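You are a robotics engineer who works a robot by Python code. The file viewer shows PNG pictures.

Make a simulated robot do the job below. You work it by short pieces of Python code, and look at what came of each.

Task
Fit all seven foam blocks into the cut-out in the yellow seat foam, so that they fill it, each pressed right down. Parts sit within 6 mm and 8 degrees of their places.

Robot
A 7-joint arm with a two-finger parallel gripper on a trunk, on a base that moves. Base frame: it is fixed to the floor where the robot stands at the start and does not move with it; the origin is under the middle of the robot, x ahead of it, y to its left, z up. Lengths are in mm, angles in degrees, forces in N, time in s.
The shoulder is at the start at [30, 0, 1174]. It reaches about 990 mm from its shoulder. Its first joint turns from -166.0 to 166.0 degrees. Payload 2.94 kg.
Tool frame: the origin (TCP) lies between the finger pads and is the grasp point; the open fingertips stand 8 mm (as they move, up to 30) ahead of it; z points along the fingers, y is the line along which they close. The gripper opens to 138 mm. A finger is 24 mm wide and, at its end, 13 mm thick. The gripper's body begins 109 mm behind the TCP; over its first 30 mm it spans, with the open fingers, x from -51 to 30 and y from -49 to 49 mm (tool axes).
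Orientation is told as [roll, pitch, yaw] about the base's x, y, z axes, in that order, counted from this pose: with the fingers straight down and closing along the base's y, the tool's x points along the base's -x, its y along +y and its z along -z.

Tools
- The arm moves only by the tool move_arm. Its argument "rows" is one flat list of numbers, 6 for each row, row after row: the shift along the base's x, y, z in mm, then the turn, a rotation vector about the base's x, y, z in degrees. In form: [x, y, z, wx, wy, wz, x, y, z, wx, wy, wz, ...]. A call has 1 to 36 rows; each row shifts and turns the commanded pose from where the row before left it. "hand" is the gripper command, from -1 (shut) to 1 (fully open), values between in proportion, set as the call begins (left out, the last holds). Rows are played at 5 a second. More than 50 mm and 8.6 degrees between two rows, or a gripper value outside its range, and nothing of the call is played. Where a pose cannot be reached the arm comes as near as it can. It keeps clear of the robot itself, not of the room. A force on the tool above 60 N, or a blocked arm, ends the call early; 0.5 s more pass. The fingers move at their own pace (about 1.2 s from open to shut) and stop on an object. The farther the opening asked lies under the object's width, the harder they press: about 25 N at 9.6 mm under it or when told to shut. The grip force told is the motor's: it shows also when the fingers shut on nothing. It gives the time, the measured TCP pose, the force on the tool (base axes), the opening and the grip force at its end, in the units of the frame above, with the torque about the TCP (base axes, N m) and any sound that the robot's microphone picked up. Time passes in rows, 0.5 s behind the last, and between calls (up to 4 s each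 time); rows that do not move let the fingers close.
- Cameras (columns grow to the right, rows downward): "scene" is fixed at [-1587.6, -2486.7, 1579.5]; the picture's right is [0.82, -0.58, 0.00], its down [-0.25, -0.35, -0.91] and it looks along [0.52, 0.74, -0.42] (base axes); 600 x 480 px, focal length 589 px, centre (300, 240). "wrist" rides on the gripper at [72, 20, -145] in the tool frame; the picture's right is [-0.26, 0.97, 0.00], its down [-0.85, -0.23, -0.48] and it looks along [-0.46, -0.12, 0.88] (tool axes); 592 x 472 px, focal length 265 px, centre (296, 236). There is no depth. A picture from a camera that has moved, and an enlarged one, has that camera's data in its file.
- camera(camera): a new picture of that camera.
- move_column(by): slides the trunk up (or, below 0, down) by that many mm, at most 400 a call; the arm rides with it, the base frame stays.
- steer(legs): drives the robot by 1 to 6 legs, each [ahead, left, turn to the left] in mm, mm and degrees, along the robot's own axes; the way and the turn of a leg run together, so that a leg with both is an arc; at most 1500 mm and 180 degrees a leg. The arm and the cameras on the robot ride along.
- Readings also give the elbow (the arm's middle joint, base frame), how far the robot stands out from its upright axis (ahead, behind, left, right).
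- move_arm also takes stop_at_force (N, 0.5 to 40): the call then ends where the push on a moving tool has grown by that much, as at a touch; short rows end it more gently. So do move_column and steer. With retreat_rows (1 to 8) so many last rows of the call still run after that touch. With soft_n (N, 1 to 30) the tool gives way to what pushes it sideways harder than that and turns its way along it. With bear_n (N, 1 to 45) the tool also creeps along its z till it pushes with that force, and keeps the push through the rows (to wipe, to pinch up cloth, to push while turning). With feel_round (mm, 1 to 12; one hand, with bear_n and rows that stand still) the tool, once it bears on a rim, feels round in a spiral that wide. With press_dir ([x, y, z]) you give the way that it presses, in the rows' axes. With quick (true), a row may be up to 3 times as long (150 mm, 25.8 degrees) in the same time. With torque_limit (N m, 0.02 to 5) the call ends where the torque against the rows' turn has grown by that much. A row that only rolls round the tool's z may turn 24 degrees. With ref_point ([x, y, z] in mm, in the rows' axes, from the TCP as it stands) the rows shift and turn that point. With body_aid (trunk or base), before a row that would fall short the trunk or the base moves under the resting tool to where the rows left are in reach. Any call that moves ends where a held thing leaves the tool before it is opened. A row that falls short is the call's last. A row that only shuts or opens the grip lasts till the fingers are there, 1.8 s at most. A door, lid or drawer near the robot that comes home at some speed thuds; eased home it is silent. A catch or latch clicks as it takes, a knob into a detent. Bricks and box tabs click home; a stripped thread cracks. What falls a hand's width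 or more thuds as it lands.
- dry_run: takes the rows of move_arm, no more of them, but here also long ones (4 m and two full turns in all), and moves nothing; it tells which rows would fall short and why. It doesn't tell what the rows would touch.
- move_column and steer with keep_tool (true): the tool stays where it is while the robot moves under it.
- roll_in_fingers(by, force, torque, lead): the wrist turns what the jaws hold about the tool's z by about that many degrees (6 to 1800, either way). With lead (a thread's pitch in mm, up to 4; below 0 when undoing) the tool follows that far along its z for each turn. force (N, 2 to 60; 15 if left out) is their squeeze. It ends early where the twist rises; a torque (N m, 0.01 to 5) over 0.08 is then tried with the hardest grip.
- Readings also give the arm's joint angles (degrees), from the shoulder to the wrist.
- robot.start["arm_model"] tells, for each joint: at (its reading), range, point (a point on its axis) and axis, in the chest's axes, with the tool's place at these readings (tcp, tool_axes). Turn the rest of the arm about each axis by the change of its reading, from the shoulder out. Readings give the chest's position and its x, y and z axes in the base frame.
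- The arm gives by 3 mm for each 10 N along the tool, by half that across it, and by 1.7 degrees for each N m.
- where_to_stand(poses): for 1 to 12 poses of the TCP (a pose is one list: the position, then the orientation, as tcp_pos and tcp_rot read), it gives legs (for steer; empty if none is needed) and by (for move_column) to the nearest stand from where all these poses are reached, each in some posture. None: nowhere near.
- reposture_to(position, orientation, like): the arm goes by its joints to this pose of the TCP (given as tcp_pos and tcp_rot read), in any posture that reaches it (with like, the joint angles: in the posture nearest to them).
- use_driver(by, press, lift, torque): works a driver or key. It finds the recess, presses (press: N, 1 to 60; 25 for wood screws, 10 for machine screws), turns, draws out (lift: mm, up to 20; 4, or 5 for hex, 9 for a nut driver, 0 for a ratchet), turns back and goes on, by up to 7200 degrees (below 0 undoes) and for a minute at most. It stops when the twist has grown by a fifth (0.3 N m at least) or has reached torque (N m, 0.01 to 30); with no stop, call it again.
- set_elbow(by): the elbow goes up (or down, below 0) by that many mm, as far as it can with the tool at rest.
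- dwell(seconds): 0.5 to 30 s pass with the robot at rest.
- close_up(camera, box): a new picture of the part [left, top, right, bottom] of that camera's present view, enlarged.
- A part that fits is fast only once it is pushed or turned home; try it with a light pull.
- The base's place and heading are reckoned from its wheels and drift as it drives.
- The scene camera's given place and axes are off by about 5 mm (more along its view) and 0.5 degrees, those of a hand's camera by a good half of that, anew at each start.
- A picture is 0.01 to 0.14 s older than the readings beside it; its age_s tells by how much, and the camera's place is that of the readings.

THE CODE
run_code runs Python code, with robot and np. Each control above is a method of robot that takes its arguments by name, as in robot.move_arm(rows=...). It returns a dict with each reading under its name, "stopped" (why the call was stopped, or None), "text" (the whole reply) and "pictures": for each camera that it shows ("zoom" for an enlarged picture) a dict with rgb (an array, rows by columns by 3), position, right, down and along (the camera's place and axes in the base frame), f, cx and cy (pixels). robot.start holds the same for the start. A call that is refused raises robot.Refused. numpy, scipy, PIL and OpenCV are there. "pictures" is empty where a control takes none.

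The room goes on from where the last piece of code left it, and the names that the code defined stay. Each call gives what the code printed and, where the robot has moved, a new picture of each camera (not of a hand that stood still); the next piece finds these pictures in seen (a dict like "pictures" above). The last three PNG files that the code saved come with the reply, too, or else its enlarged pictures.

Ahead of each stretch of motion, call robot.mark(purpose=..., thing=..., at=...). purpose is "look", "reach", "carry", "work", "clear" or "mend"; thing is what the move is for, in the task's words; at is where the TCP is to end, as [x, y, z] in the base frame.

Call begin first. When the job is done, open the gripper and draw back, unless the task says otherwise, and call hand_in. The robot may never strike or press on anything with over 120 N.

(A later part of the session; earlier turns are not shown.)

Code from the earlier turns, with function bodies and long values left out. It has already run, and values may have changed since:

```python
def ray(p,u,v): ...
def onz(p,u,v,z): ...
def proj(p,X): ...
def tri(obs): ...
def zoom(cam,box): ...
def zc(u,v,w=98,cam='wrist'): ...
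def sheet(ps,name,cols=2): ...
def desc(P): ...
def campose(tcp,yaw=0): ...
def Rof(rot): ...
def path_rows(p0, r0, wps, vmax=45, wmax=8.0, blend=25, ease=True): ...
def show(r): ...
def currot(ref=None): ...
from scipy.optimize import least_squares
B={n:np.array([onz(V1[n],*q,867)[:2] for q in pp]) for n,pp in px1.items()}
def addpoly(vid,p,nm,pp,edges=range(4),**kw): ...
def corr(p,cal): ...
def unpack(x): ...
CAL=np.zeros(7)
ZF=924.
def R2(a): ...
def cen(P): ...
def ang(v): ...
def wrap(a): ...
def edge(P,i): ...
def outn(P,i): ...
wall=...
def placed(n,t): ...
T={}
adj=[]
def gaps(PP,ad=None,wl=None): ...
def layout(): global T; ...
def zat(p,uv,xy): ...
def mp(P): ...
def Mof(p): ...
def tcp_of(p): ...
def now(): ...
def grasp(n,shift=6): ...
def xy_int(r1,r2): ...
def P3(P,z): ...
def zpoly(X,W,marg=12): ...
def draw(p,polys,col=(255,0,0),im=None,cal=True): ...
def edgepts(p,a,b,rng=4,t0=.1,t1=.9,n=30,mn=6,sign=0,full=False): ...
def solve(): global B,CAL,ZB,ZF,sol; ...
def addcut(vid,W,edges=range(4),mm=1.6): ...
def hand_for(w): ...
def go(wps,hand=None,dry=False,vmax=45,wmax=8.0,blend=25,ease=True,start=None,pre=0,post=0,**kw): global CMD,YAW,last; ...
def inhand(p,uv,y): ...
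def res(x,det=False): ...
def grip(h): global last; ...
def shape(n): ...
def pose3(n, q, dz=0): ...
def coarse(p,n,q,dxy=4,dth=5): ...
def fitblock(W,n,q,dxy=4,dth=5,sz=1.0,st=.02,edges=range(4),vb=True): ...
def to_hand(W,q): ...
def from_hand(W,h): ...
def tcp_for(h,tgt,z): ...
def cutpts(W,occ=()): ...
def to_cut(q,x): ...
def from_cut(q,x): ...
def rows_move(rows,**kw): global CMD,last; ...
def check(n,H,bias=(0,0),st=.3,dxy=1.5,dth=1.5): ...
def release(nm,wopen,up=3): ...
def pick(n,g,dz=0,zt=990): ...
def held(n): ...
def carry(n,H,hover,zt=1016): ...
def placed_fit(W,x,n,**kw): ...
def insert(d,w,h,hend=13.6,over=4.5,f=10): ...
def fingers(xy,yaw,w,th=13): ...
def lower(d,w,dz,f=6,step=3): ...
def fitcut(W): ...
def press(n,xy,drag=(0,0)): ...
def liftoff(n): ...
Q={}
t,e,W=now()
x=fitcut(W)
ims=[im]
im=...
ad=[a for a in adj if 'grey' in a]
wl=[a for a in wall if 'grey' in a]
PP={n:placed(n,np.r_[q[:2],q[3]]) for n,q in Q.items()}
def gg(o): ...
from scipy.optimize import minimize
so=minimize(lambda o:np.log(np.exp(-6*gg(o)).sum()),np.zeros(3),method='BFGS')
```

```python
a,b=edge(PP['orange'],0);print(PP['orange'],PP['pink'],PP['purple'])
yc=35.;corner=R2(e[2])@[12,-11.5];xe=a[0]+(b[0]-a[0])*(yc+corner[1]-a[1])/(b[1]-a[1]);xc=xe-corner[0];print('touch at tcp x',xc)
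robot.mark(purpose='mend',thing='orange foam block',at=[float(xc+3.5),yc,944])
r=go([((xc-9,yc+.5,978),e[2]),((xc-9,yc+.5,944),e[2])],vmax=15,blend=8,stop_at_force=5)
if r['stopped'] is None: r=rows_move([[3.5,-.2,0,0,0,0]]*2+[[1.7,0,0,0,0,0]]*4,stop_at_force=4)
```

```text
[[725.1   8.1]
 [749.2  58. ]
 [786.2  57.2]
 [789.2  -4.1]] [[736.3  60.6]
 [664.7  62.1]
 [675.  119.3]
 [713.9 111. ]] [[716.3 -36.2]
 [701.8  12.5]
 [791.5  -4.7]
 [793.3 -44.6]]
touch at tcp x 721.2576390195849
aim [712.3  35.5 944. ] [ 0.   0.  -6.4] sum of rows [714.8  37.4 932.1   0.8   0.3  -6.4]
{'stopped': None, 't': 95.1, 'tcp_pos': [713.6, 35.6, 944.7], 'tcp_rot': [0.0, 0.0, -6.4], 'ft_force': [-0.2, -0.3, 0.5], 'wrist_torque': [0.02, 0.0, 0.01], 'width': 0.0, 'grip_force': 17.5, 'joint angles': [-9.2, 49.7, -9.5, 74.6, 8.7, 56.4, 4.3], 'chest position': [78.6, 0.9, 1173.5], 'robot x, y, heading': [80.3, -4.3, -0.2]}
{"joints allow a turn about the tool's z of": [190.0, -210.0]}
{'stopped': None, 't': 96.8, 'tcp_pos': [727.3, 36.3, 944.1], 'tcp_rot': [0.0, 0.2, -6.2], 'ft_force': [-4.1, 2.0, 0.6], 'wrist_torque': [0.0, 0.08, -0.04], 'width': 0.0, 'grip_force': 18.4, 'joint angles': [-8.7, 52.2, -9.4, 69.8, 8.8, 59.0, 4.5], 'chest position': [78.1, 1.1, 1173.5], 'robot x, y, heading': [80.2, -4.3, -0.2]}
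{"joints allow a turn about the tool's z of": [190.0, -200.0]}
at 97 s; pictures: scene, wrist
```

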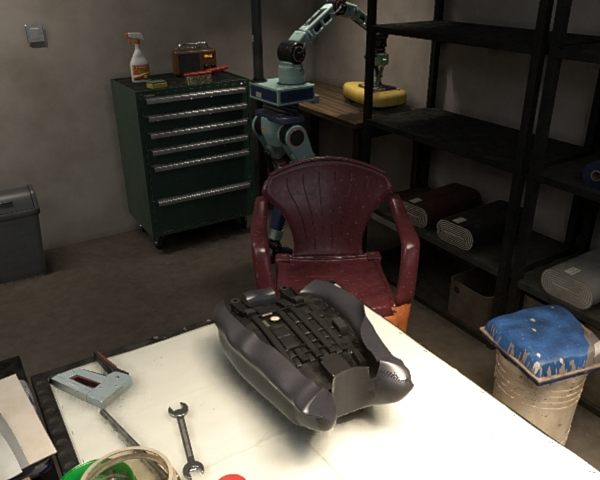

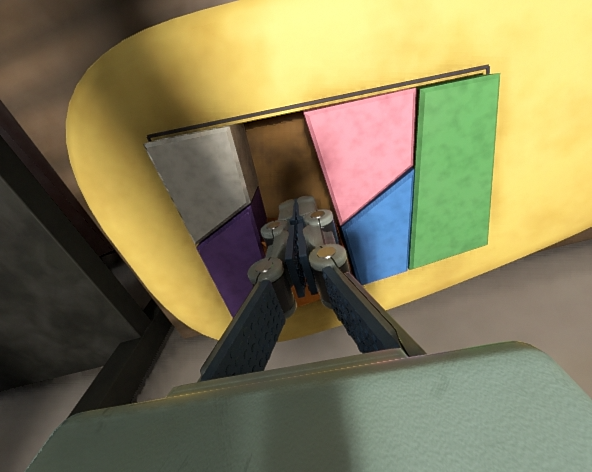

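```python
t,e,W=now();print(t,e);x=fitcut(W);q,im=placed_fit(W,x,'orange',dxy=3,dth=2,sz=.1);sheet([im,zc(300,220,130)],'a.png')
```

```text
[726.7  36.1 943.8] [ 0.   0.3 -6.3]
rim pts [(93, 31), (0, 0), (0, 0), (0, 0)]
cut offset [0.66, 0.56, 0.06, 0.05] res by edge [[-0.01, 0.02]] ref res [ 0.1 -0.1 -0.   0.   1.  -0.2 -0.5 -0.3 -0.1  0.3  0.   0.   0.  -0.1 -0.  -0. ]
orange fit [764.18, 27.54, 932.72, -43.98, 0.0, -0.0] edges [0, 1] res px [-0.5  0.5  0.7 -0.7]
   PLACED orange off [-1.58, -0.68, -1.51] h 13.50 tilt [ 0. -0.]
at 97 s; pictures: a.png
```

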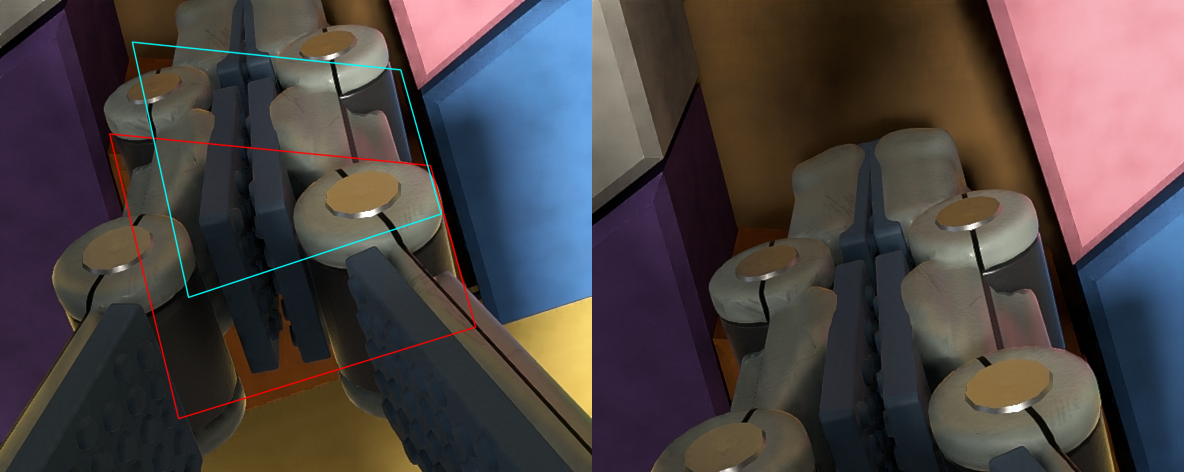

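```python
robot.mark(purpose='clear',thing='orange foam block',at=[720,36,982])
r=rows_move([[-5,.3,0,0,0,0],[-2,0,12,0,0,0],[0,0,26,0,0,0]])
```

```text
{'stopped': None, 't': 97.9, 'tcp_pos': [721.7, 35.2, 983.3], 'tcp_rot': [-0.1, 0.0, -6.3], 'ft_force': [0.7, 0.5, -0.1], 'wrist_torque': [-0.02, 0.05, -0.02], 'width': 0.0, 'grip_force': 18.1, 'joint angles': [-9.0, 48.0, -9.7, 70.8, 8.2, 61.8, 4.7], 'chest position': [78.8, 0.9, 1173.4], 'robot x, y, heading': [80.3, -4.3, -0.2]}
{"joints allow a turn about the tool's z of": [190.0, -200.0]}
at 98 s; pictures: scene, wrist
```

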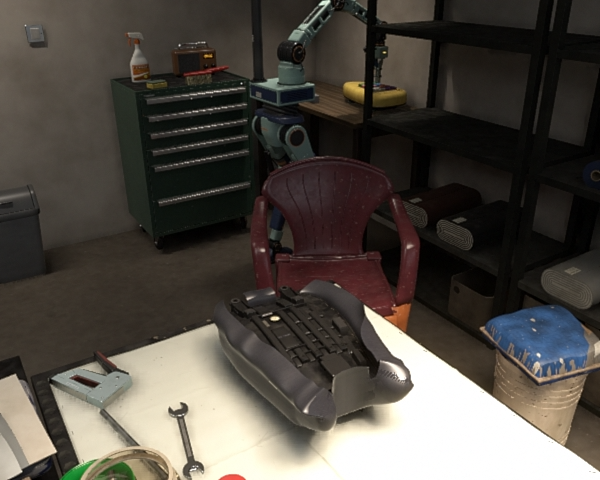

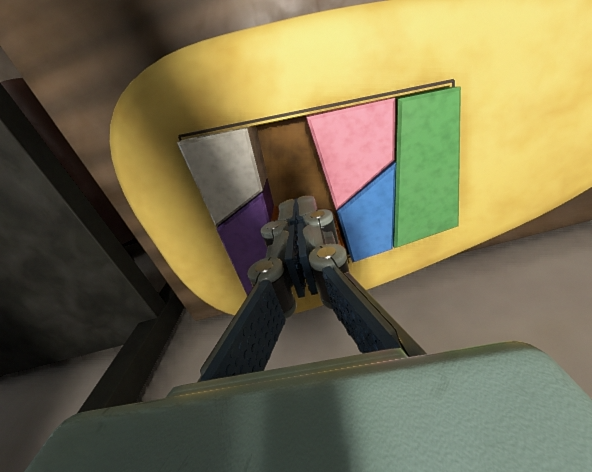

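```python
t,e,W=now();print(t,e);x=fitcut(W);ims=[]
for n in['orange','blue','purple','pink','white']:
    Q[n],im=placed_fit(W,x,n,sz=.2);ims.append(im)
sheet(ims[:3]+[zc(300,235,110)],'a.png')
PP={n:placed(n,np.r_[q[:2],q[3]]) for n,q in Q.items()};PP['cut']=B['cut']
so=minimize(lambda o:np.log(np.exp(-6*gg(o)).sum()),np.zeros(3),method='BFGS');print(ad,np.round(so.x,2).tolist(),gg(so.x));GB=so.x
```

```text
[720.6  35.4 982.5] [-0.   0.2 -6.4]
rim pts [(93, 32), (0, 0), (1, 1), (0, 0)]
cut offset [0.36, 0.45, -0.03, -0.08] res by edge [[-0.01, 0.02], [-0.22, 0.0]] ref res [ 0.1 -0.1 -0.   0.   1.  -0.2 -0.5 -0.4 -0.1  0.3  0.1  0.1  0.1 -0.  -0.   0. ]
orange fit [764.23, 26.79, 932.63, -41.65, 0.0, -0.0] edges [0, 1] res px [-0.1  0.1  0.1 -0.1]
   PLACED orange off [-1.16, -1.25, 0.95] h 13.50 tilt [ 0. -0.]
blue fit [756.87, 83.26, 932.8, -171.95, 0.0, 0.0] edges [0, 1, 2, 3] res px [ 0.1 -0.   0.  -0.4 -0.2  0.1 -0.2 -0.3]
   PLACED blue off [0.65, 0.76, -0.69] h 13.66 tilt [0. 0.]
purple fit [748.47, -17.3, 932.81, -1.61, -0.0, 0.0] edges [0, 1, 3] res px [-0.3  0.2 -0.  -0.4 -0.1 -0.3]
   PLACED purple off [-1.32, -0.3, 0.28] h 13.67 tilt [-0.  0.]
pink fit [697.38, 86.17, 933.35, 46.47, 0.0, 0.0] edges [0, 1, 2, 3] res px [-0.4 -0.7  0.2 -0.3 -0.8 -0.3  0.   0. ]
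   PLACED pink off [-0.2, 0.12, 0.69] h 14.22 tilt [0. 0.]
white fit [679.35, -8.32, 933.18, -45.18, -0.0, -0.0] edges [0, 1, 2, 3] res px [-0.4 -0.2 -0.   0.  -0.6 -0.2 -0.1 -0.3]
   PLACED white off [-0.59, -0.0, 0.08] h 14.04 tilt [-0. -0.]
[('orange', 0, 'grey', 1), ('purple', 1, 'grey', 2), ('blue', 1, 'grey', 0), ('grey', 2, 'white', 1), ('grey', 0, 'pink', 0)] [0.26, 0.27, 0.74] [0.9 0.8 2.3 2.6 1.1 1.4 1.6 1.  1.  1.  1.3 0.7]
at 98 s; pictures: a.png
```

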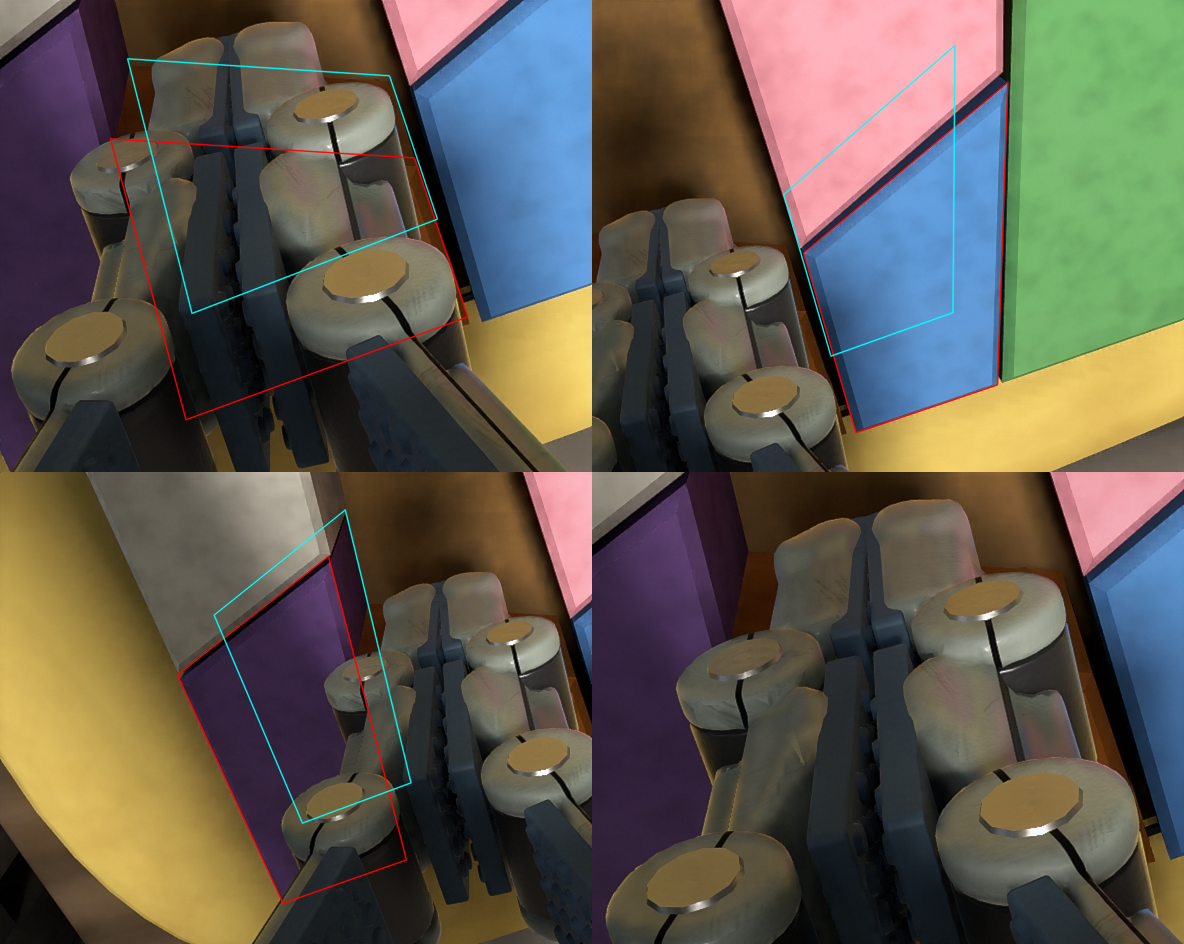

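```python
p=zc(300,235,110);c=corr(p,CAL)
for uv,k in[((749-592,550-472),0),((1061-592,570-472),1)]:
    X=onz(c,*uv,ZF+x[2]+13.8-39.5);print(to_cut(np.r_[X,0,0,0],x)[:2]-placed('orange',T['orange'])[k])
g=grasp('grey',6);print(g);pick('grey',g,dz=0,zt=990)
```

```text
[ 0.4 -1.6]
[-0.6 -1.5]
{'xy': array([504. , 351.7]), 'yaw': np.float64(80.13955156203735), 'w': np.float64(46.587029236618186), 'ext': [[-33.0, 52.0], [-36.0, 34.0]]}
aim [504.  351.7 881.3] [ 0.   0.  80.1] sum of rows [505.  353.7 868.9   0.8   0.2  80.2]
{'stopped': None, 't': 101.3, 'tcp_pos': [505.0, 350.6, 879.8], 'tcp_rot': [0.2, 0.1, 80.3], 'ft_force': [0.6, -0.6, 0.3], 'wrist_torque': [-0.02, -0.01, -0.02], 'width': 72.0, 'grip_force': 0.1, 'joint angles': [-33.7, 46.2, 11.0, 95.0, -12.4, 40.1, -29.5], 'chest position': [78.6, 0.8, 1173.5], 'robot x, y, heading': [80.3, -4.3, -0.2]}
{"joints allow a turn about the tool's z of": [250.0, -180.0]}
{'stopped': None, 't': 102.0, 'tcp_pos': [505.0, 350.6, 879.9], 'tcp_rot': [0.2, 0.1, 80.3], 'ft_force': [0.9, -0.4, -0.8], 'wrist_torque': [0.04, -0.01, -0.02], 'width': 46.2, 'grip_force': 24.6, 'joint angles': [-33.7, 46.2, 11.0, 95.0, -12.4, 40.1, -29.5], 'chest position': [78.6, 0.9, 1173.5], 'robot x, y, heading': [80.3, -4.3, -0.2]}
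{'mean force': [0.09, -0.06, 0.21], "joints allow a turn about the tool's z of": [250.0, -180.0]}
at 102 s; pictures: scene, wrist, 755_zoom.png
```

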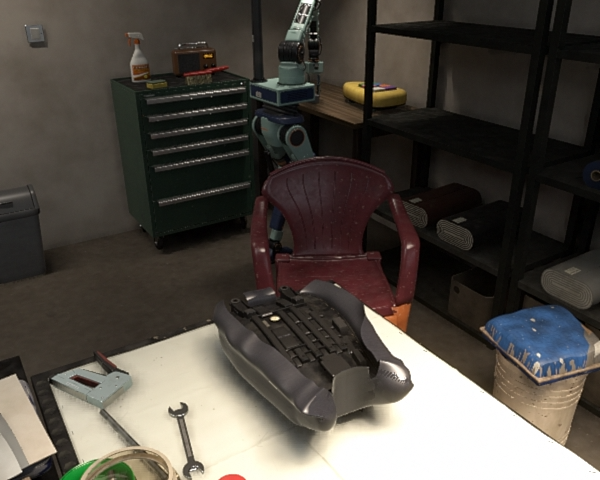

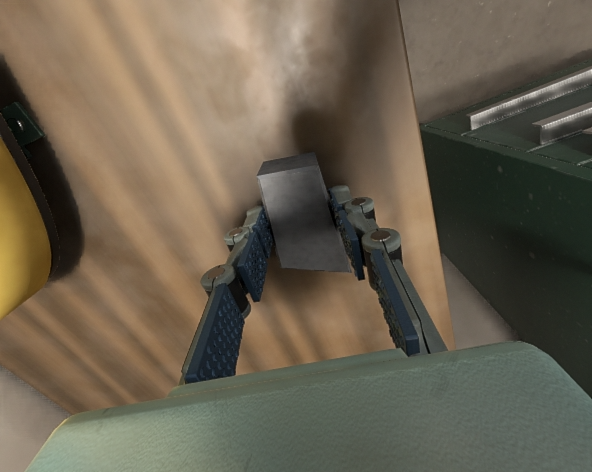

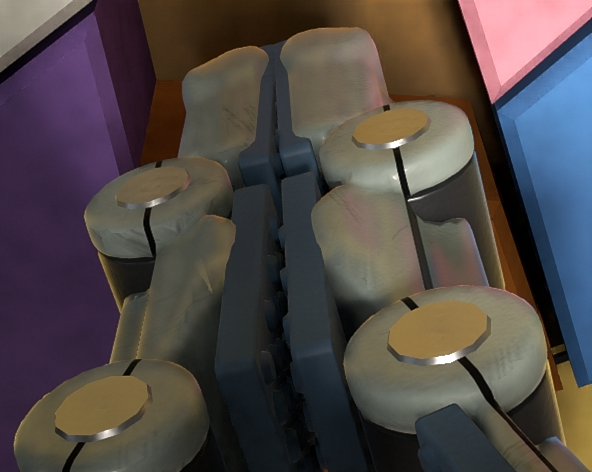

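```python
H=held('grey');T0=dict(T);T['grey']=T0['grey']+[.6,.15,.45]
if abs(H[0][2]+20)<3: r=carry('grey',H,54,zt=1020)
```

```text
grey fit [503.97, 357.59, 862.17, -0.17, 0.01, 0.01] edges [0, 1, 2, 3] res px [ 0.4 -0.6 -1.2  1.1  0.1 -0.1 -0.   0. ]
was [504.  357.8] in hand [  6.2   2.4 -18. ] [  0.2  -0.1 -80.4]
aim [ 695.8   36.8 1004.6] [ 0.   0.  -5.9] sum of rows [695.6  39.3 993.4   1.    0.1  -5.9]
{'stopped': None, 't': 105.5, 'tcp_pos': [695.3, 36.2, 1004.4], 'tcp_rot': [-0.3, -0.3, -6.0], 'ft_force': [0.0, 0.3, 0.5], 'wrist_torque': [-0.02, 0.0, 0.01], 'width': 46.2, 'grip_force': 25.4, 'joint angles': [-10.0, 42.1, -9.9, 78.1, 7.2, 60.2, 5.1], 'chest position': [78.6, 0.8, 1173.8], 'robot x, y, heading': [80.3, -4.3, -0.2]}
{"joints allow a turn about the tool's z of": [190.0, -210.0]}
at 106 s; pictures: scene, wrist, b.png
```

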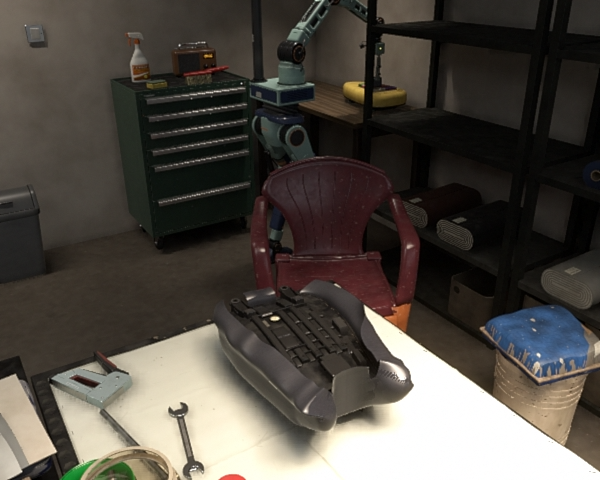

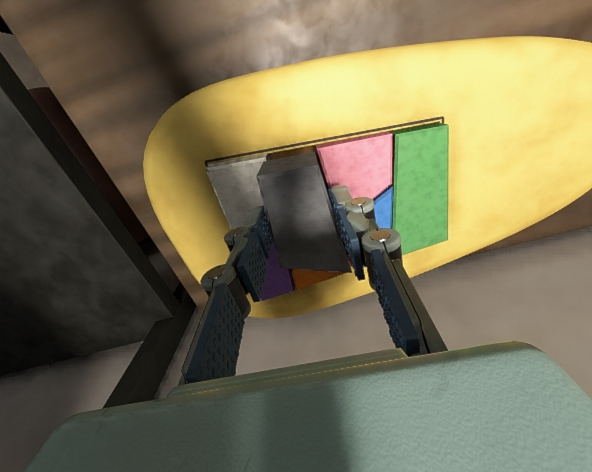

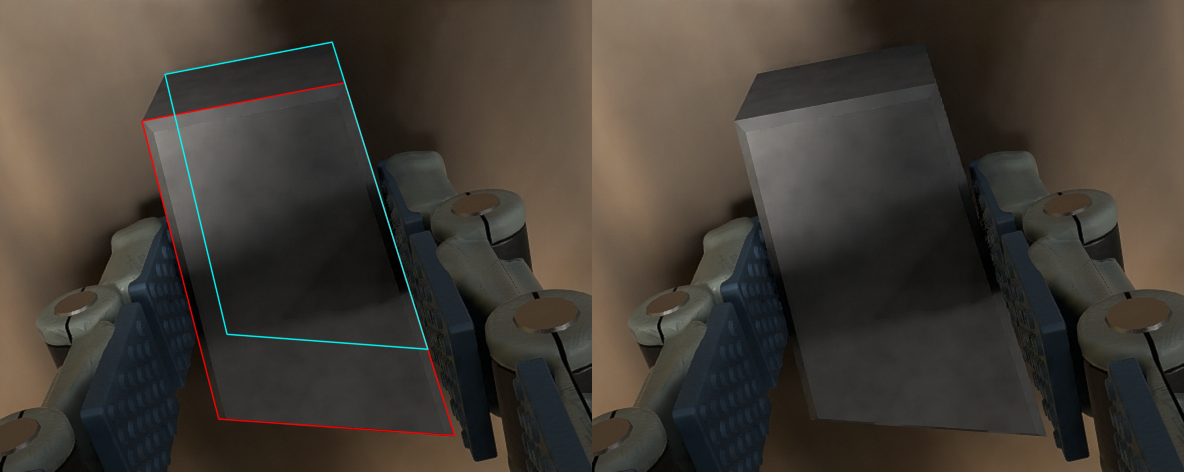

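```python
REF={'green':([.55,.6,-.12],[0,1]),'white':([-.55,-.02,.08],[1,2,3]),'pink':([-.2,.08,.74],[1,2])}
d,w,h,H2=check('grey',H,st=.15)
```

```text
rim pts [(93, 52), (0, 0), (0, 0), (1, 0)]
cut offset [-0.63, -0.86, 1.31, -0.11] res by edge [[0.0, 0.02]] ref res [-0.1 -0.1 -0.1  0.   0.   0.  -0.  -0.   0.3  0.2]
grey fit [700.21, 36.8, 987.33, -86.47, -0.57, -0.56] edges [0, 1, 2, 3] res px [ 0.4 -0.1 -0.  -0.2 -0.   0.4 -0.3  0.1]
tcp [ 693.7   35.2 1005.1] [-0.46, -0.24, -6.15] in hand [  6.2   2.4 -17.7] [  0.4  -0.1 -80.3]
NEED shift [1.53, 0.79] turn [0.57, 0.56, 0.13] top edge over foam 66.86
at 106 s; pictures: a.png
```

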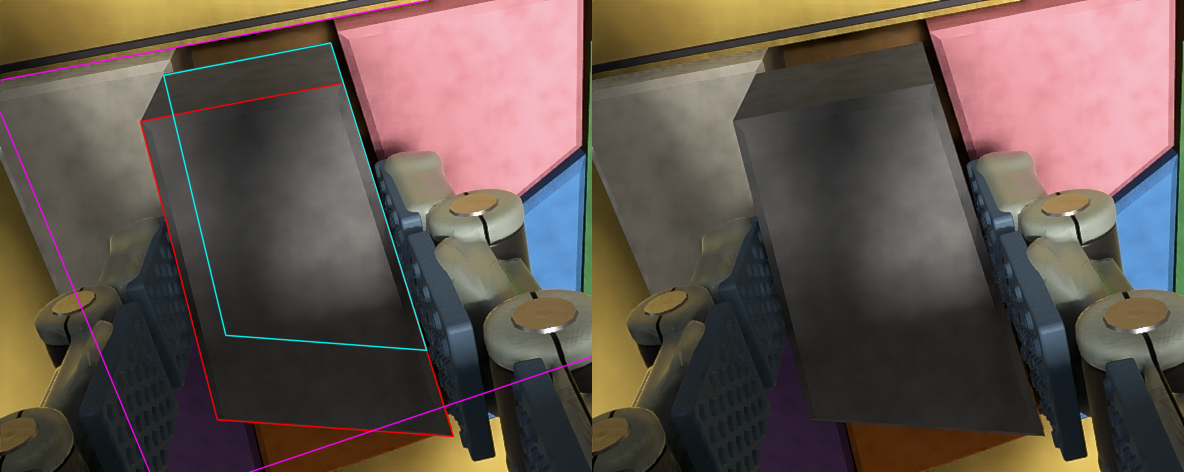

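```python
r=rows_move([np.r_[d[:2]*.45,-2.5,w*.4]]*2+[[0,0,-2,0,0,0]],stop_at_force=6)
```

```text
{'stopped': None, 't': 106.4, 'tcp_pos': [696.5, 39.3, 997.5], 'tcp_rot': [0.6, 0.4, -6.0], 'ft_force': [0.5, 0.1, -0.9], 'wrist_torque': [-0.04, -0.01, 0.0], 'width': 46.2, 'grip_force': 25.6, 'joint angles': [-9.3, 43.0, -9.2, 77.5, 8.0, 60.4, 4.5], 'chest position': [78.7, 1.0, 1173.8], 'robot x, y, heading': [80.3, -4.3, -0.2]}
{"joints allow a turn about the tool's z of": [190.0, -210.0]}
at 106 s; pictures: scene, wrist
```

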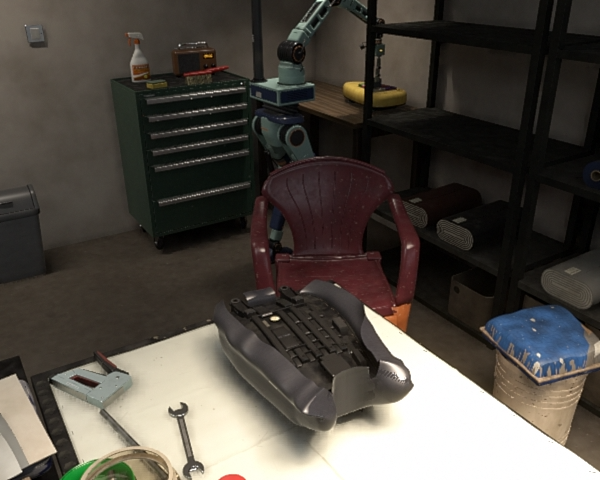

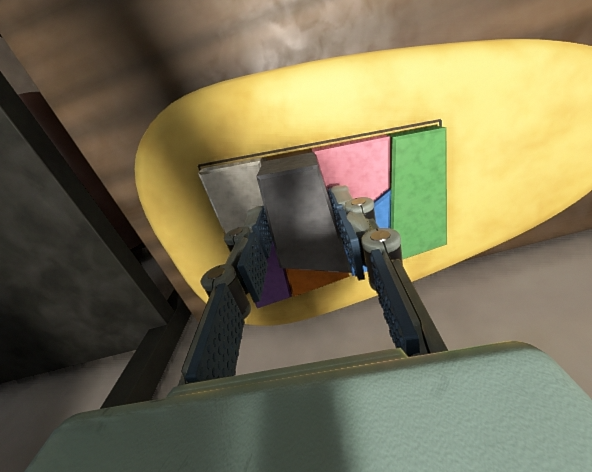

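```python
d,w,h,H2=check('grey',H,st=.15,dxy=0)
```

```text
rim pts [(93, 44), (0, 0), (0, 0), (1, 1)]
cut offset [-1.09, -4.66, 3.3, -0.11] res by edge [[-0.0, 0.43], [-2.31, 0.0]] ref res [-0.   0.  -0.1  0.  -0.   0. ]
grey fit [701.53, 40.87, 980.12, -86.44, 0.63, -0.07] edges [0, 1, 2, 3] res px [ 0.4 -0.1  0.  -0.3  0.1  0.2 -0.3  0.1]
tcp [695.2  38.9 997.8] [0.69, 0.35, -6.09] in hand [  6.2   2.4 -17.7] [  0.3  -0.1 -80.3]
NEED shift [-0.39, -6.72] turn [-0.63, 0.07, 0.11] top edge over foam 57.66
at 106 s; pictures: a.png
```

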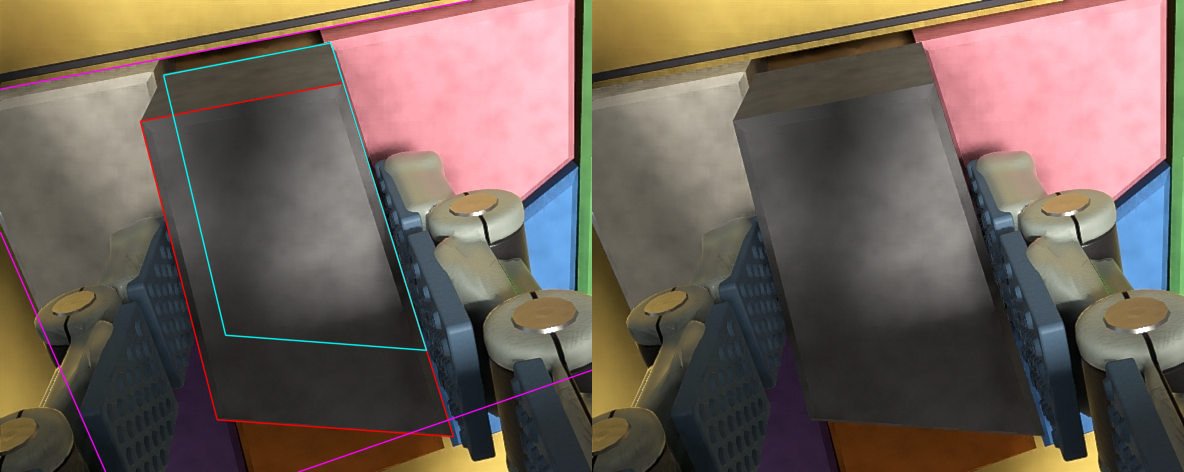

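```python
def fitcut(W):
    pts,pics=cutpts(W);C=B['cut'];c0=C.mean(0);o=corr(W,CAL)['position']
    ok=~np.isnan(pts[:,4]);I=pts[:,0].astype(int);good=ok&(abs(pts[:,3]-pts[:,4]-2.5)<.3)
    for i in range(4):
        if (good&(I==i)).sum()<4: good&=I!=i
    pts=pts[good];I=I[good];N=np.array([outn(C,i) for i in I]).reshape(-1,2);E=np.c_[N[:,1],-N[:,0]]
    X=P3(C[I]+E*pts[:,2:3]+N*pts[:,4:5],ZF);G=[]
    def f(x):
        Y=o[:2]+(X-o)[:,:2]*(ZF+x[2]-o[2])/(ZF-o[2]);Y=(Y-c0-x[:2])@R2(x[3])+c0;ex=[]
        for a,nn,Xg in G:
            Z=o[:2]+(Xg-o)[:,:2]*(ZF+13.9+x[2]-o[2])/(ZF+13.9-o[2]);Z=(Z-c0-x[:2])@R2(x[3])+c0;ex+=list((Z-a)@nn/.1)
        return np.r_[((Y-C[I])*N).sum(1)/.1,x[2]/.9,x[:2]/2,ex]
    so=least_squares(f,np.zeros(4),loss='soft_l1');used=[]
    for n,(off,eds) in REF.items():
        tg=T[n]+off;Pg=placed(n,tg)
        try: q,im,p=fitblock(W,n,from_cut(np.r_[tg[:2],ZF+13.9,tg[2],0,0],so.x),dxy=2.5 if n=='green' else 1.5,dth=.5,sz=.5,vb=False,edges=eds)
        except Exception as ex: print('no',n);continue
        c=corr(p,CAL);uv=proj(c,pose3(n,q))
        for i in eds:
            e_=edgepts(p,*edge(uv,i),rng=2.5)
            if e_ is not None: G.append((Pg[i],outn(Pg,i),np.array([onz(c,*u,ZF+13.9) for u in e_])));used.append(n[0]+str(i))
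        so=least_squares(f,so.x,loss='soft_l1')
    so=least_squares(f,so.x,loss='cauchy',f_scale=2)
    x=so.x;rr=so.fun[:len(I)]*.1
    print('cut offset',np.round(x,2).tolist(),'res by edge',[np.round([i,np.median(rr[I==i]),rr[I==i].std()],2).tolist() for i in range(4) if (I==i).any()],'ref res',used,so.fun[len(I)+3:]*.1)
    return x
REF={'green':([.55,.6,-.12],[0,1,2]),'pink':([-.2,.08,.74],[0,1,2]),'white':([-.55,-.02,.08],[0,3])}
d,w,h,H2=check('grey',H,st=.15,dxy=0)
```

```text
cut offset [0.32, 0.65, 1.18, -0.14] res by edge [[0.0, -0.0, 0.42]] ref res ['g0', 'g1', 'g2', 'p0', 'p1', 'p2', 'w0', 'w3'] [-0.  -0.2  0.   0.1  0.9  0.  -0.7 -1.1  0.   0.1  0.   0.1  0.1  0.   0.   0. ]
grey fit [701.52, 40.87, 980.12, -86.45, 0.63, -0.07] edges [0, 1, 2, 3] res px [ 0.4 -0.1  0.  -0.3  0.2  0.2 -0.4  0.1]
tcp [695.2  38.9 997.8] [0.69, 0.35, -6.09] in hand [  6.2   2.4 -17.7] [  0.3  -0.1 -80.3]
NEED shift [1.01, -1.39] turn [-0.63, 0.07, 0.09] top edge over foam 59.78
at 106 s; pictures: a.png
```

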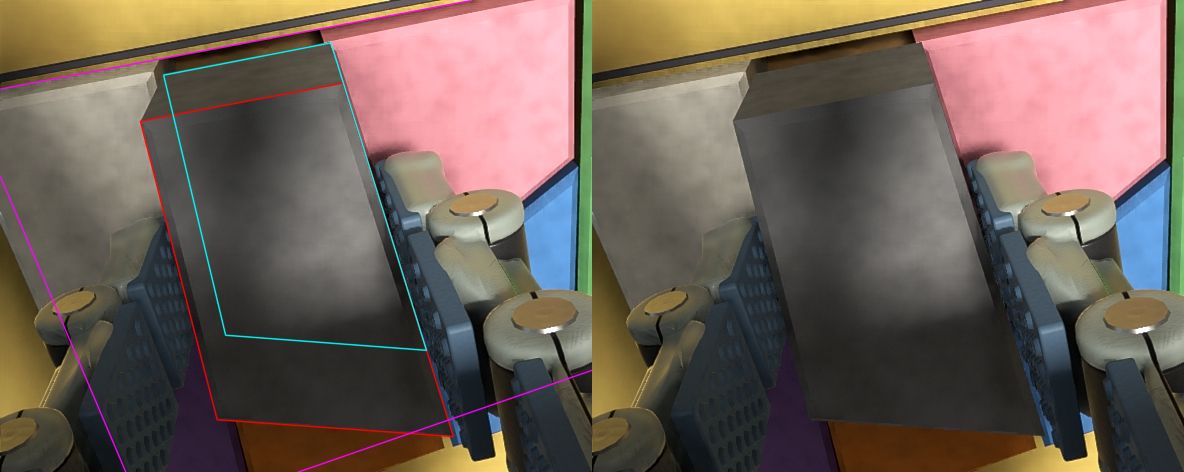

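```python
r=rows_move([[.7,-.7,-.5,-.22,0,0],[0,0,-1.2,0,0,0],[0,0,-1.5,0,0,0]],stop_at_force=5)
```

```text
{'stopped': None, 't': 107.3, 'tcp_pos': [697.9, 37.2, 996.1], 'tcp_rot': [0.1, 0.5, -6.0], 'ft_force': [0.1, -0.7, 0.0], 'wrist_torque': [0.02, 0.02, -0.03], 'width': 46.2, 'grip_force': 24.9, 'joint angles': [-9.4, 43.8, -9.4, 76.6, 7.7, 60.8, 4.7], 'chest position': [78.7, 0.9, 1173.8], 'robot x, y, heading': [80.3, -4.3, -0.2]}
{"joints allow a turn about the tool's z of": [190.0, -210.0]}
at 107 s; pictures: scene, wrist
```

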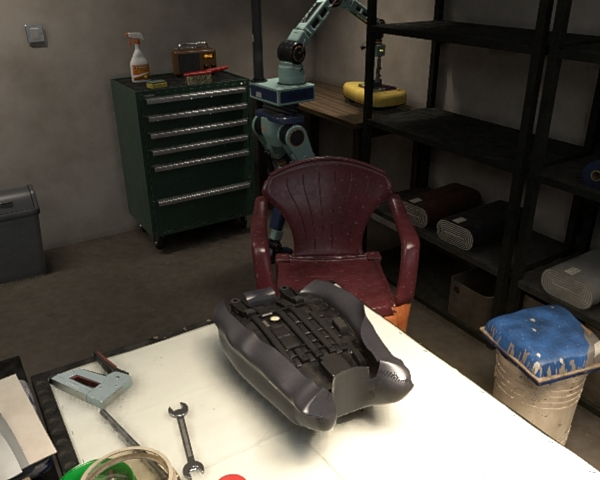

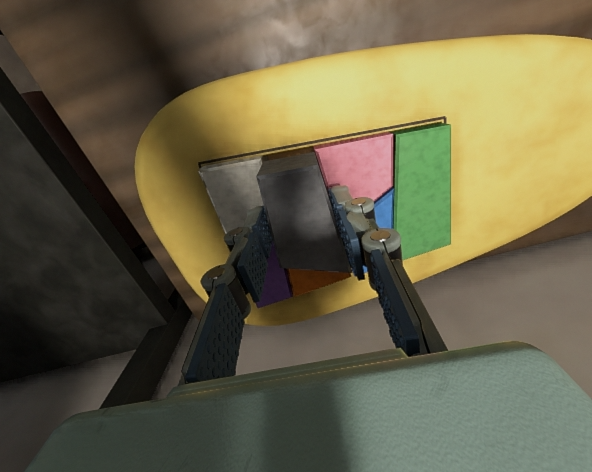

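```python
d,w,h,H2=check('grey',H,st=.15,dxy=0)
```

```text
cut offset [0.58, -0.47, -0.89, -0.08] res by edge [[0.0, 0.0, 0.63]] ref res ['g0', 'g1', 'g2', 'p0', 'p1', 'p2', 'w0', 'w3'] [-0.  -0.1 -0.1 -0.   0.9 -0.2  0.3 -0.  -0.   0.   0.2  0.2  0.   0.   0.   0. ]
grey fit [703.82, 38.43, 975.73, -86.35, 0.12, 0.33] edges [0, 1, 2, 3] res px [ 0.4 -0.2 -0.  -0.2  0.   0.3 -0.3  0.1]
tcp [697.6  36.6 993.5] [0.12, 0.71, -6.06] in hand [  6.2   2.4 -17.7] [  0.4  -0.1 -80.3]
NEED shift [-1.14, -0.24] turn [-0.12, -0.33, 0.05] top edge over foam 57.46
at 107 s; pictures: a.png
```

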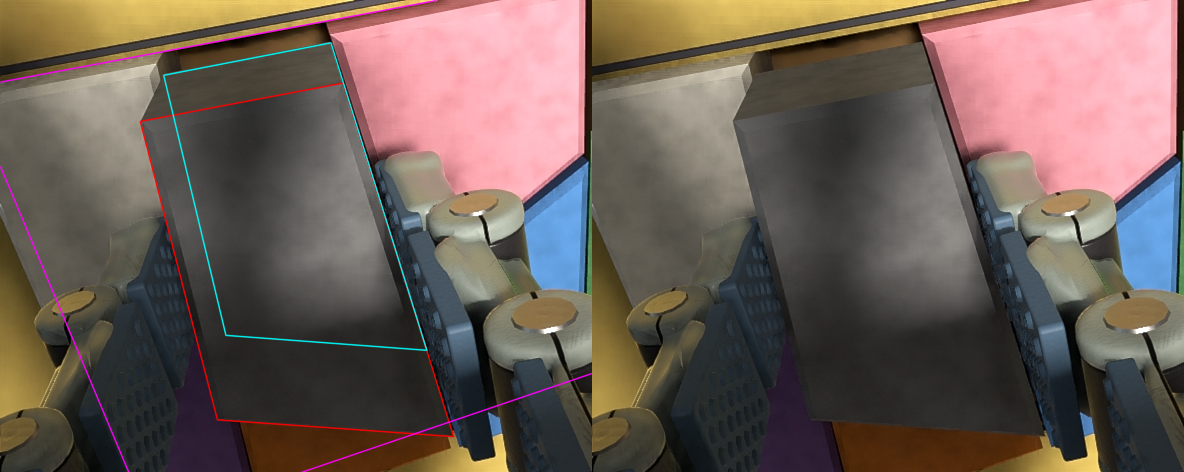

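```python
r=rows_move([[-.1,0,-2.3,0,0,0]]*2+[[0,0,-2.3,0,0,0]]*3,stop_at_force=5)
```

```text
{'stopped': None, 't': 108.7, 'tcp_pos': [698.0, 37.8, 984.2], 'tcp_rot': [0.1, 0.4, -6.0], 'ft_force': [0.5, 0.8, 0.2], 'wrist_torque': [-0.01, 0.0, -0.01], 'width': 46.2, 'grip_force': 25.7, 'joint angles': [-9.4, 44.4, -9.2, 77.5, 7.8, 59.3, 4.6], 'chest position': [78.5, 0.9, 1173.8], 'robot x, y, heading': [80.3, -4.3, -0.2]}
{"joints allow a turn about the tool's z of": [190.0, -210.0]}
at 109 s; pictures: scene, wrist
```

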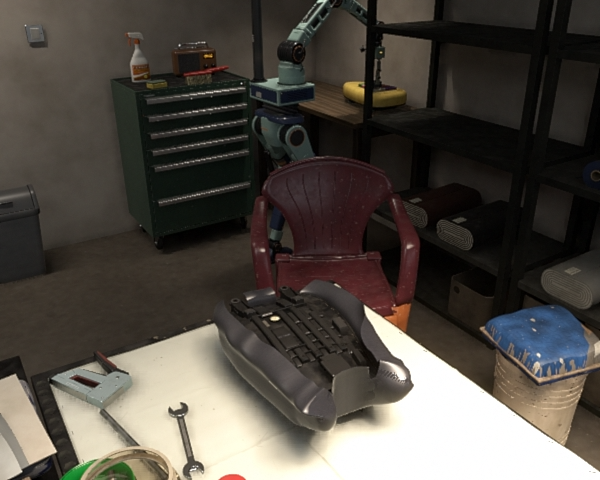

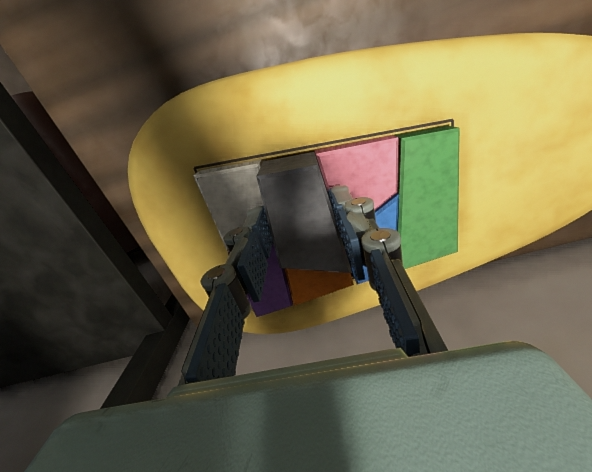

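```python
d,w,h,H2=check('grey',H,st=.15,dxy=0)
```

```text
cut offset [-0.16, 1.19, -0.18, -0.06] res by edge [[0.0, 0.0, 0.44]] ref res ['g0', 'g1', 'g2', 'p0', 'p1', 'p2', 'w0', 'w3'] [-0.1 -0.2 -0.   0.1 -0.3  0.1  0.4 -0.1 -0.   0.   0.1  0.1  0.1  0.   0.  -0. ]
grey fit [701.93, 40.25, 964.94, -86.36, 0.1, 0.14] edges [0, 1, 2, 3] res px [ 0.4 -0.2 -0.  -0.2  0.1  0.3 -0.3  0.1]
tcp [695.7  38.4 982.7] [0.11, 0.53, -6.06] in hand [  6.2   2.4 -17.7] [  0.4  -0.1 -80.3]
NEED shift [0.08, -0.42] turn [-0.1, -0.14, 0.08] top edge over foam 45.96
at 109 s; pictures: a.png
```

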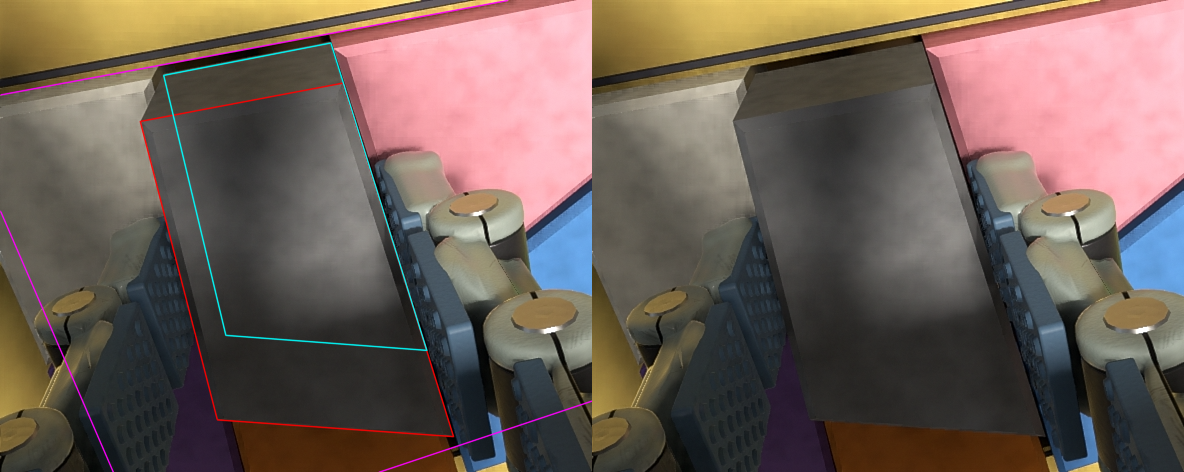

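```python
r=rows_move([[0,-.03,-3.1,0,0,0]]*5,stop_at_force=6)
if r['stopped'] is None: r=release('grey',55,up=0)
```

```text
{'stopped': None, 't': 110.1, 'tcp_pos': [697.7, 38.1, 968.7], 'tcp_rot': [0.1, 0.5, -6.0], 'ft_force': [0.8, 0.6, 0.7], 'wrist_torque': [-0.02, -0.01, -0.03], 'width': 46.2, 'grip_force': 25.3, 'joint angles': [-9.3, 45.7, -9.0, 77.9, 8.0, 57.6, 4.5], 'chest position': [78.6, 0.9, 1173.8], 'robot x, y, heading': [80.3, -4.3, -0.2]}
{"joints allow a turn about the tool's z of": [190.0, -210.0]}
{'stopped': None, 't': 110.7, 'tcp_pos': [697.6, 38.1, 968.4], 'tcp_rot': [0.1, 0.5, -6.0], 'ft_force': [0.4, -0.2, 0.0], 'wrist_torque': [0.0, -0.03, 0.01], 'width': 55.2, 'grip_force': 0.0, 'joint angles': [-9.3, 45.7, -9.0, 77.9, 8.0, 57.5, 4.5], 'chest position': [78.6, 0.9, 1173.8], 'robot x, y, heading': [80.3, -4.3, -0.2]}
{'mean force': [0.1, -0.03, -0.18], "joints allow a turn about the tool's z of": [190.0, -210.0]}
at 111 s; pictures: scene, wrist
```

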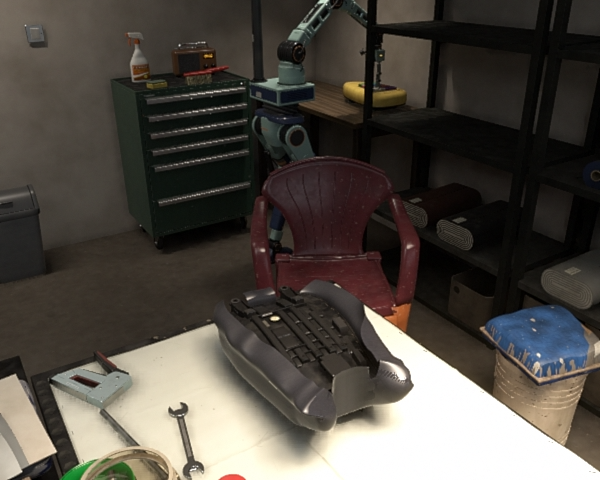

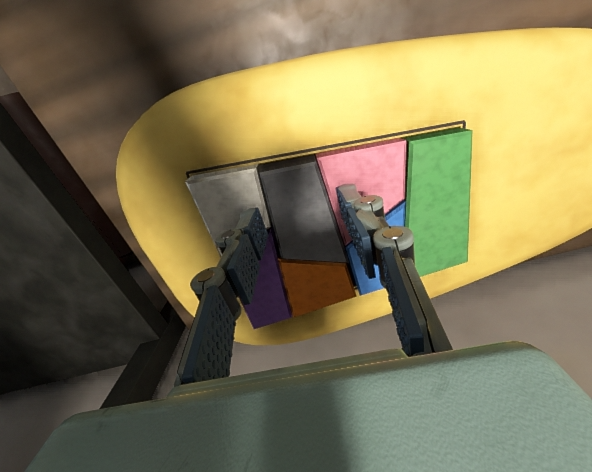

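```python
T['grey']=T0['grey'];t,e,W=now();print(t,e);x=fitcut(W);q,im=placed_fit(W,x,'grey',dxy=2,dth=2,sz=1);sheet([im,zpoly(P3(B['cut'],ZF+14),W)],'a.png')
```

```text
[696.5  37.3 967.6] [ 0.1  0.7 -6.1]
cut offset [0.31, -0.23, 0.08, -0.04] res by edge [[0.0, 0.0, 0.02]] ref res ['g0', 'g1', 'g2', 'p0', 'p1', 'p2', 'w0', 'w3'] [-0.  -0.1 -0.1 -0.   0.1 -0.1 -0.1 -0.1  0.   0.   0.4  0.4  0.1  0.   0.1  0.1]
grey fit [697.48, 39.69, 932.69, -85.94, 0.0, -0.0] edges [0, 2, 3] res px [ 0.3 -0.3 -0.   0.  -0.9  0.9]
   PLACED grey off [-4.45, 1.46, 0.77] h 13.45 tilt [ 0. -0.]
at 111 s; pictures: a.png
```

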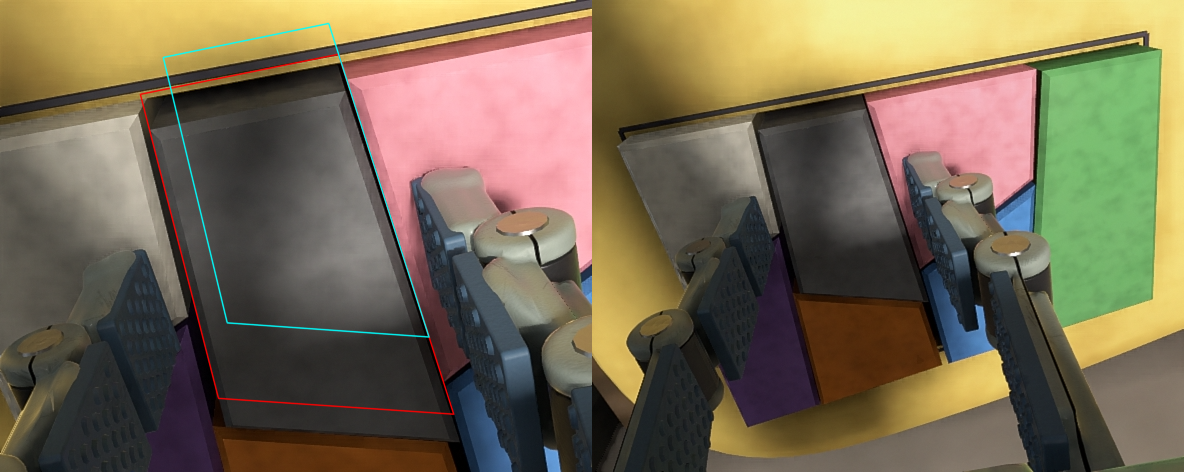

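```python
q,im,p=fitblock(W,'grey',from_cut(np.r_[T['grey'][:2]+[1.3,.3],ZF+13.9,T['grey'][2]+.3,0,0],x),dxy=1,dth=1,sz=1);qq=to_cut(q,x);print(qq[:2]-T['grey'][:2],qq[2]-ZF,qq[3]-T['grey'][2]);sheet([im],'a.png',1)
if qq[2]-ZF<16: r=press('grey',(701,38))
```

```text
grey fit [703.99, 38.94, 935.07, -85.93, 0.0, -0.0] edges [1, 2, 3] res px [-0.2  0.1  0.1 -0.1  0.  -0.1]
[2.1 0.7] 15.823366175749925 0.7789353065553399
{'stopped': None, 't': 111.6, 'tcp_pos': [702.7, 38.3, 971.9], 'tcp_rot': [0.1, 0.5, -6.0], 'ft_force': [0.5, -0.1, 0.3], 'wrist_torque': [0.02, 0.06, 0.0], 'width': 0.1, 'grip_force': 19.6, 'joint angles': [-9.3, 46.0, -9.0, 76.3, 7.9, 58.9, 4.7], 'chest position': [78.7, 0.9, 1173.8], 'robot x, y, heading': [80.3, -4.3, -0.2]}
{"joints allow a turn about the tool's z of": [190.0, -210.0]}
{'stopped': "stopped in row 6: the force on the tool changed by as much as was asked; the commanded pose now lies on the row's line, as far along as the tool got", 't': 113.5, 'tcp_pos': [703.0, 38.0, 963.8], 'tcp_rot': [0.3, 0.0, -6.0], 'ft_force': [0.3, 0.5, 2.7], 'wrist_torque': [0.03, -0.04, 0.03], 'width': 0.1, 'grip_force': 19.3, 'joint angles': [-9.2, 46.5, -8.9, 77.0, 8.0, 57.1, 4.5], 'chest position': [78.4, 0.9, 1173.7], 'robot x, y, heading': [80.3, -4.3, -0.2]}
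{"joints allow a turn about the tool's z of": [190.0, -210.0], 'stopped in row 6': "the force on the tool changed by as much as was asked; the commanded pose now lies on the row's line, as far along as the tool got"}
at 114 s; pictures: scene, wrist, a.png
```

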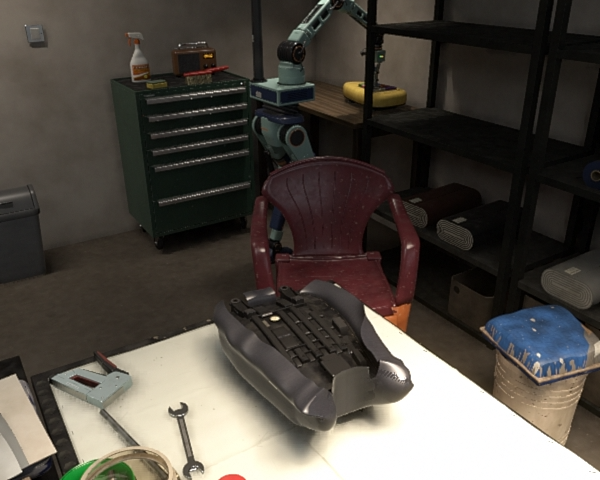

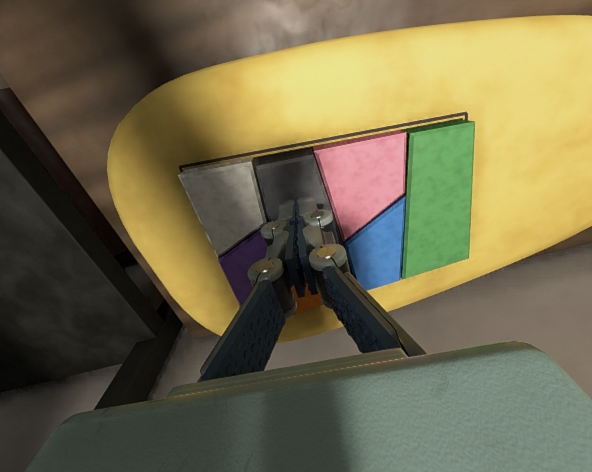

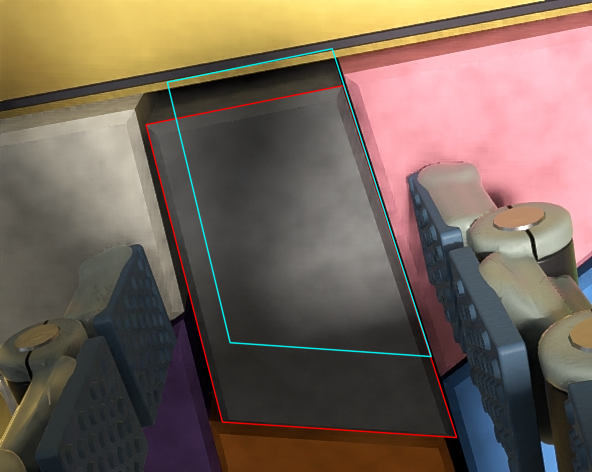

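```python
liftoff('grey');t,e,_=now()
robot.mark(purpose='clear',thing='seat foam with the seven blocks',at=[630,55,1075])
r=go([((t[0],t[1],1010),e[2]),((630,55,1075),e[2])],hand=1)
```

```text
{'stopped': None, 't': 114.3, 'tcp_pos': [702.7, 38.3, 981.3], 'tcp_rot': [0.2, 0.1, -6.0], 'ft_force': [-0.1, -0.6, -1.2], 'wrist_torque': [0.0, -0.01, 0.01], 'width': 0.1, 'grip_force': 19.8, 'joint angles': [-9.2, 45.2, -9.0, 76.5, 7.7, 59.1, 4.7], 'chest position': [78.5, 0.9, 1173.8], 'robot x, y, heading': [80.3, -4.3, -0.2]}
{"joints allow a turn about the tool's z of": [190.0, -210.0]}
aim [ 630.   55. 1075.] [ 0.  0. -6.] sum of rows [ 629.7   57.8 1056.1    1.1    0.4   -5.8]
{'stopped': None, 't': 115.7, 'tcp_pos': [631.1, 55.5, 1075.3], 'tcp_rot': [0.3, 0.1, -6.0], 'ft_force': [0.0, -1.2, 0.1], 'wrist_torque': [0.03, -0.03, 0.02], 'width': 138.0, 'grip_force': 0.0, 'joint angles': [-13.2, 28.1, -9.8, 89.4, 5.5, 63.1, 7.9], 'chest position': [78.5, 0.7, 1173.8], 'robot x, y, heading': [80.3, -4.4, -0.2]}
{"joints allow a turn about the tool's z of": [200.0, -230.0]}
at 116 s; pictures: scene, wrist
```

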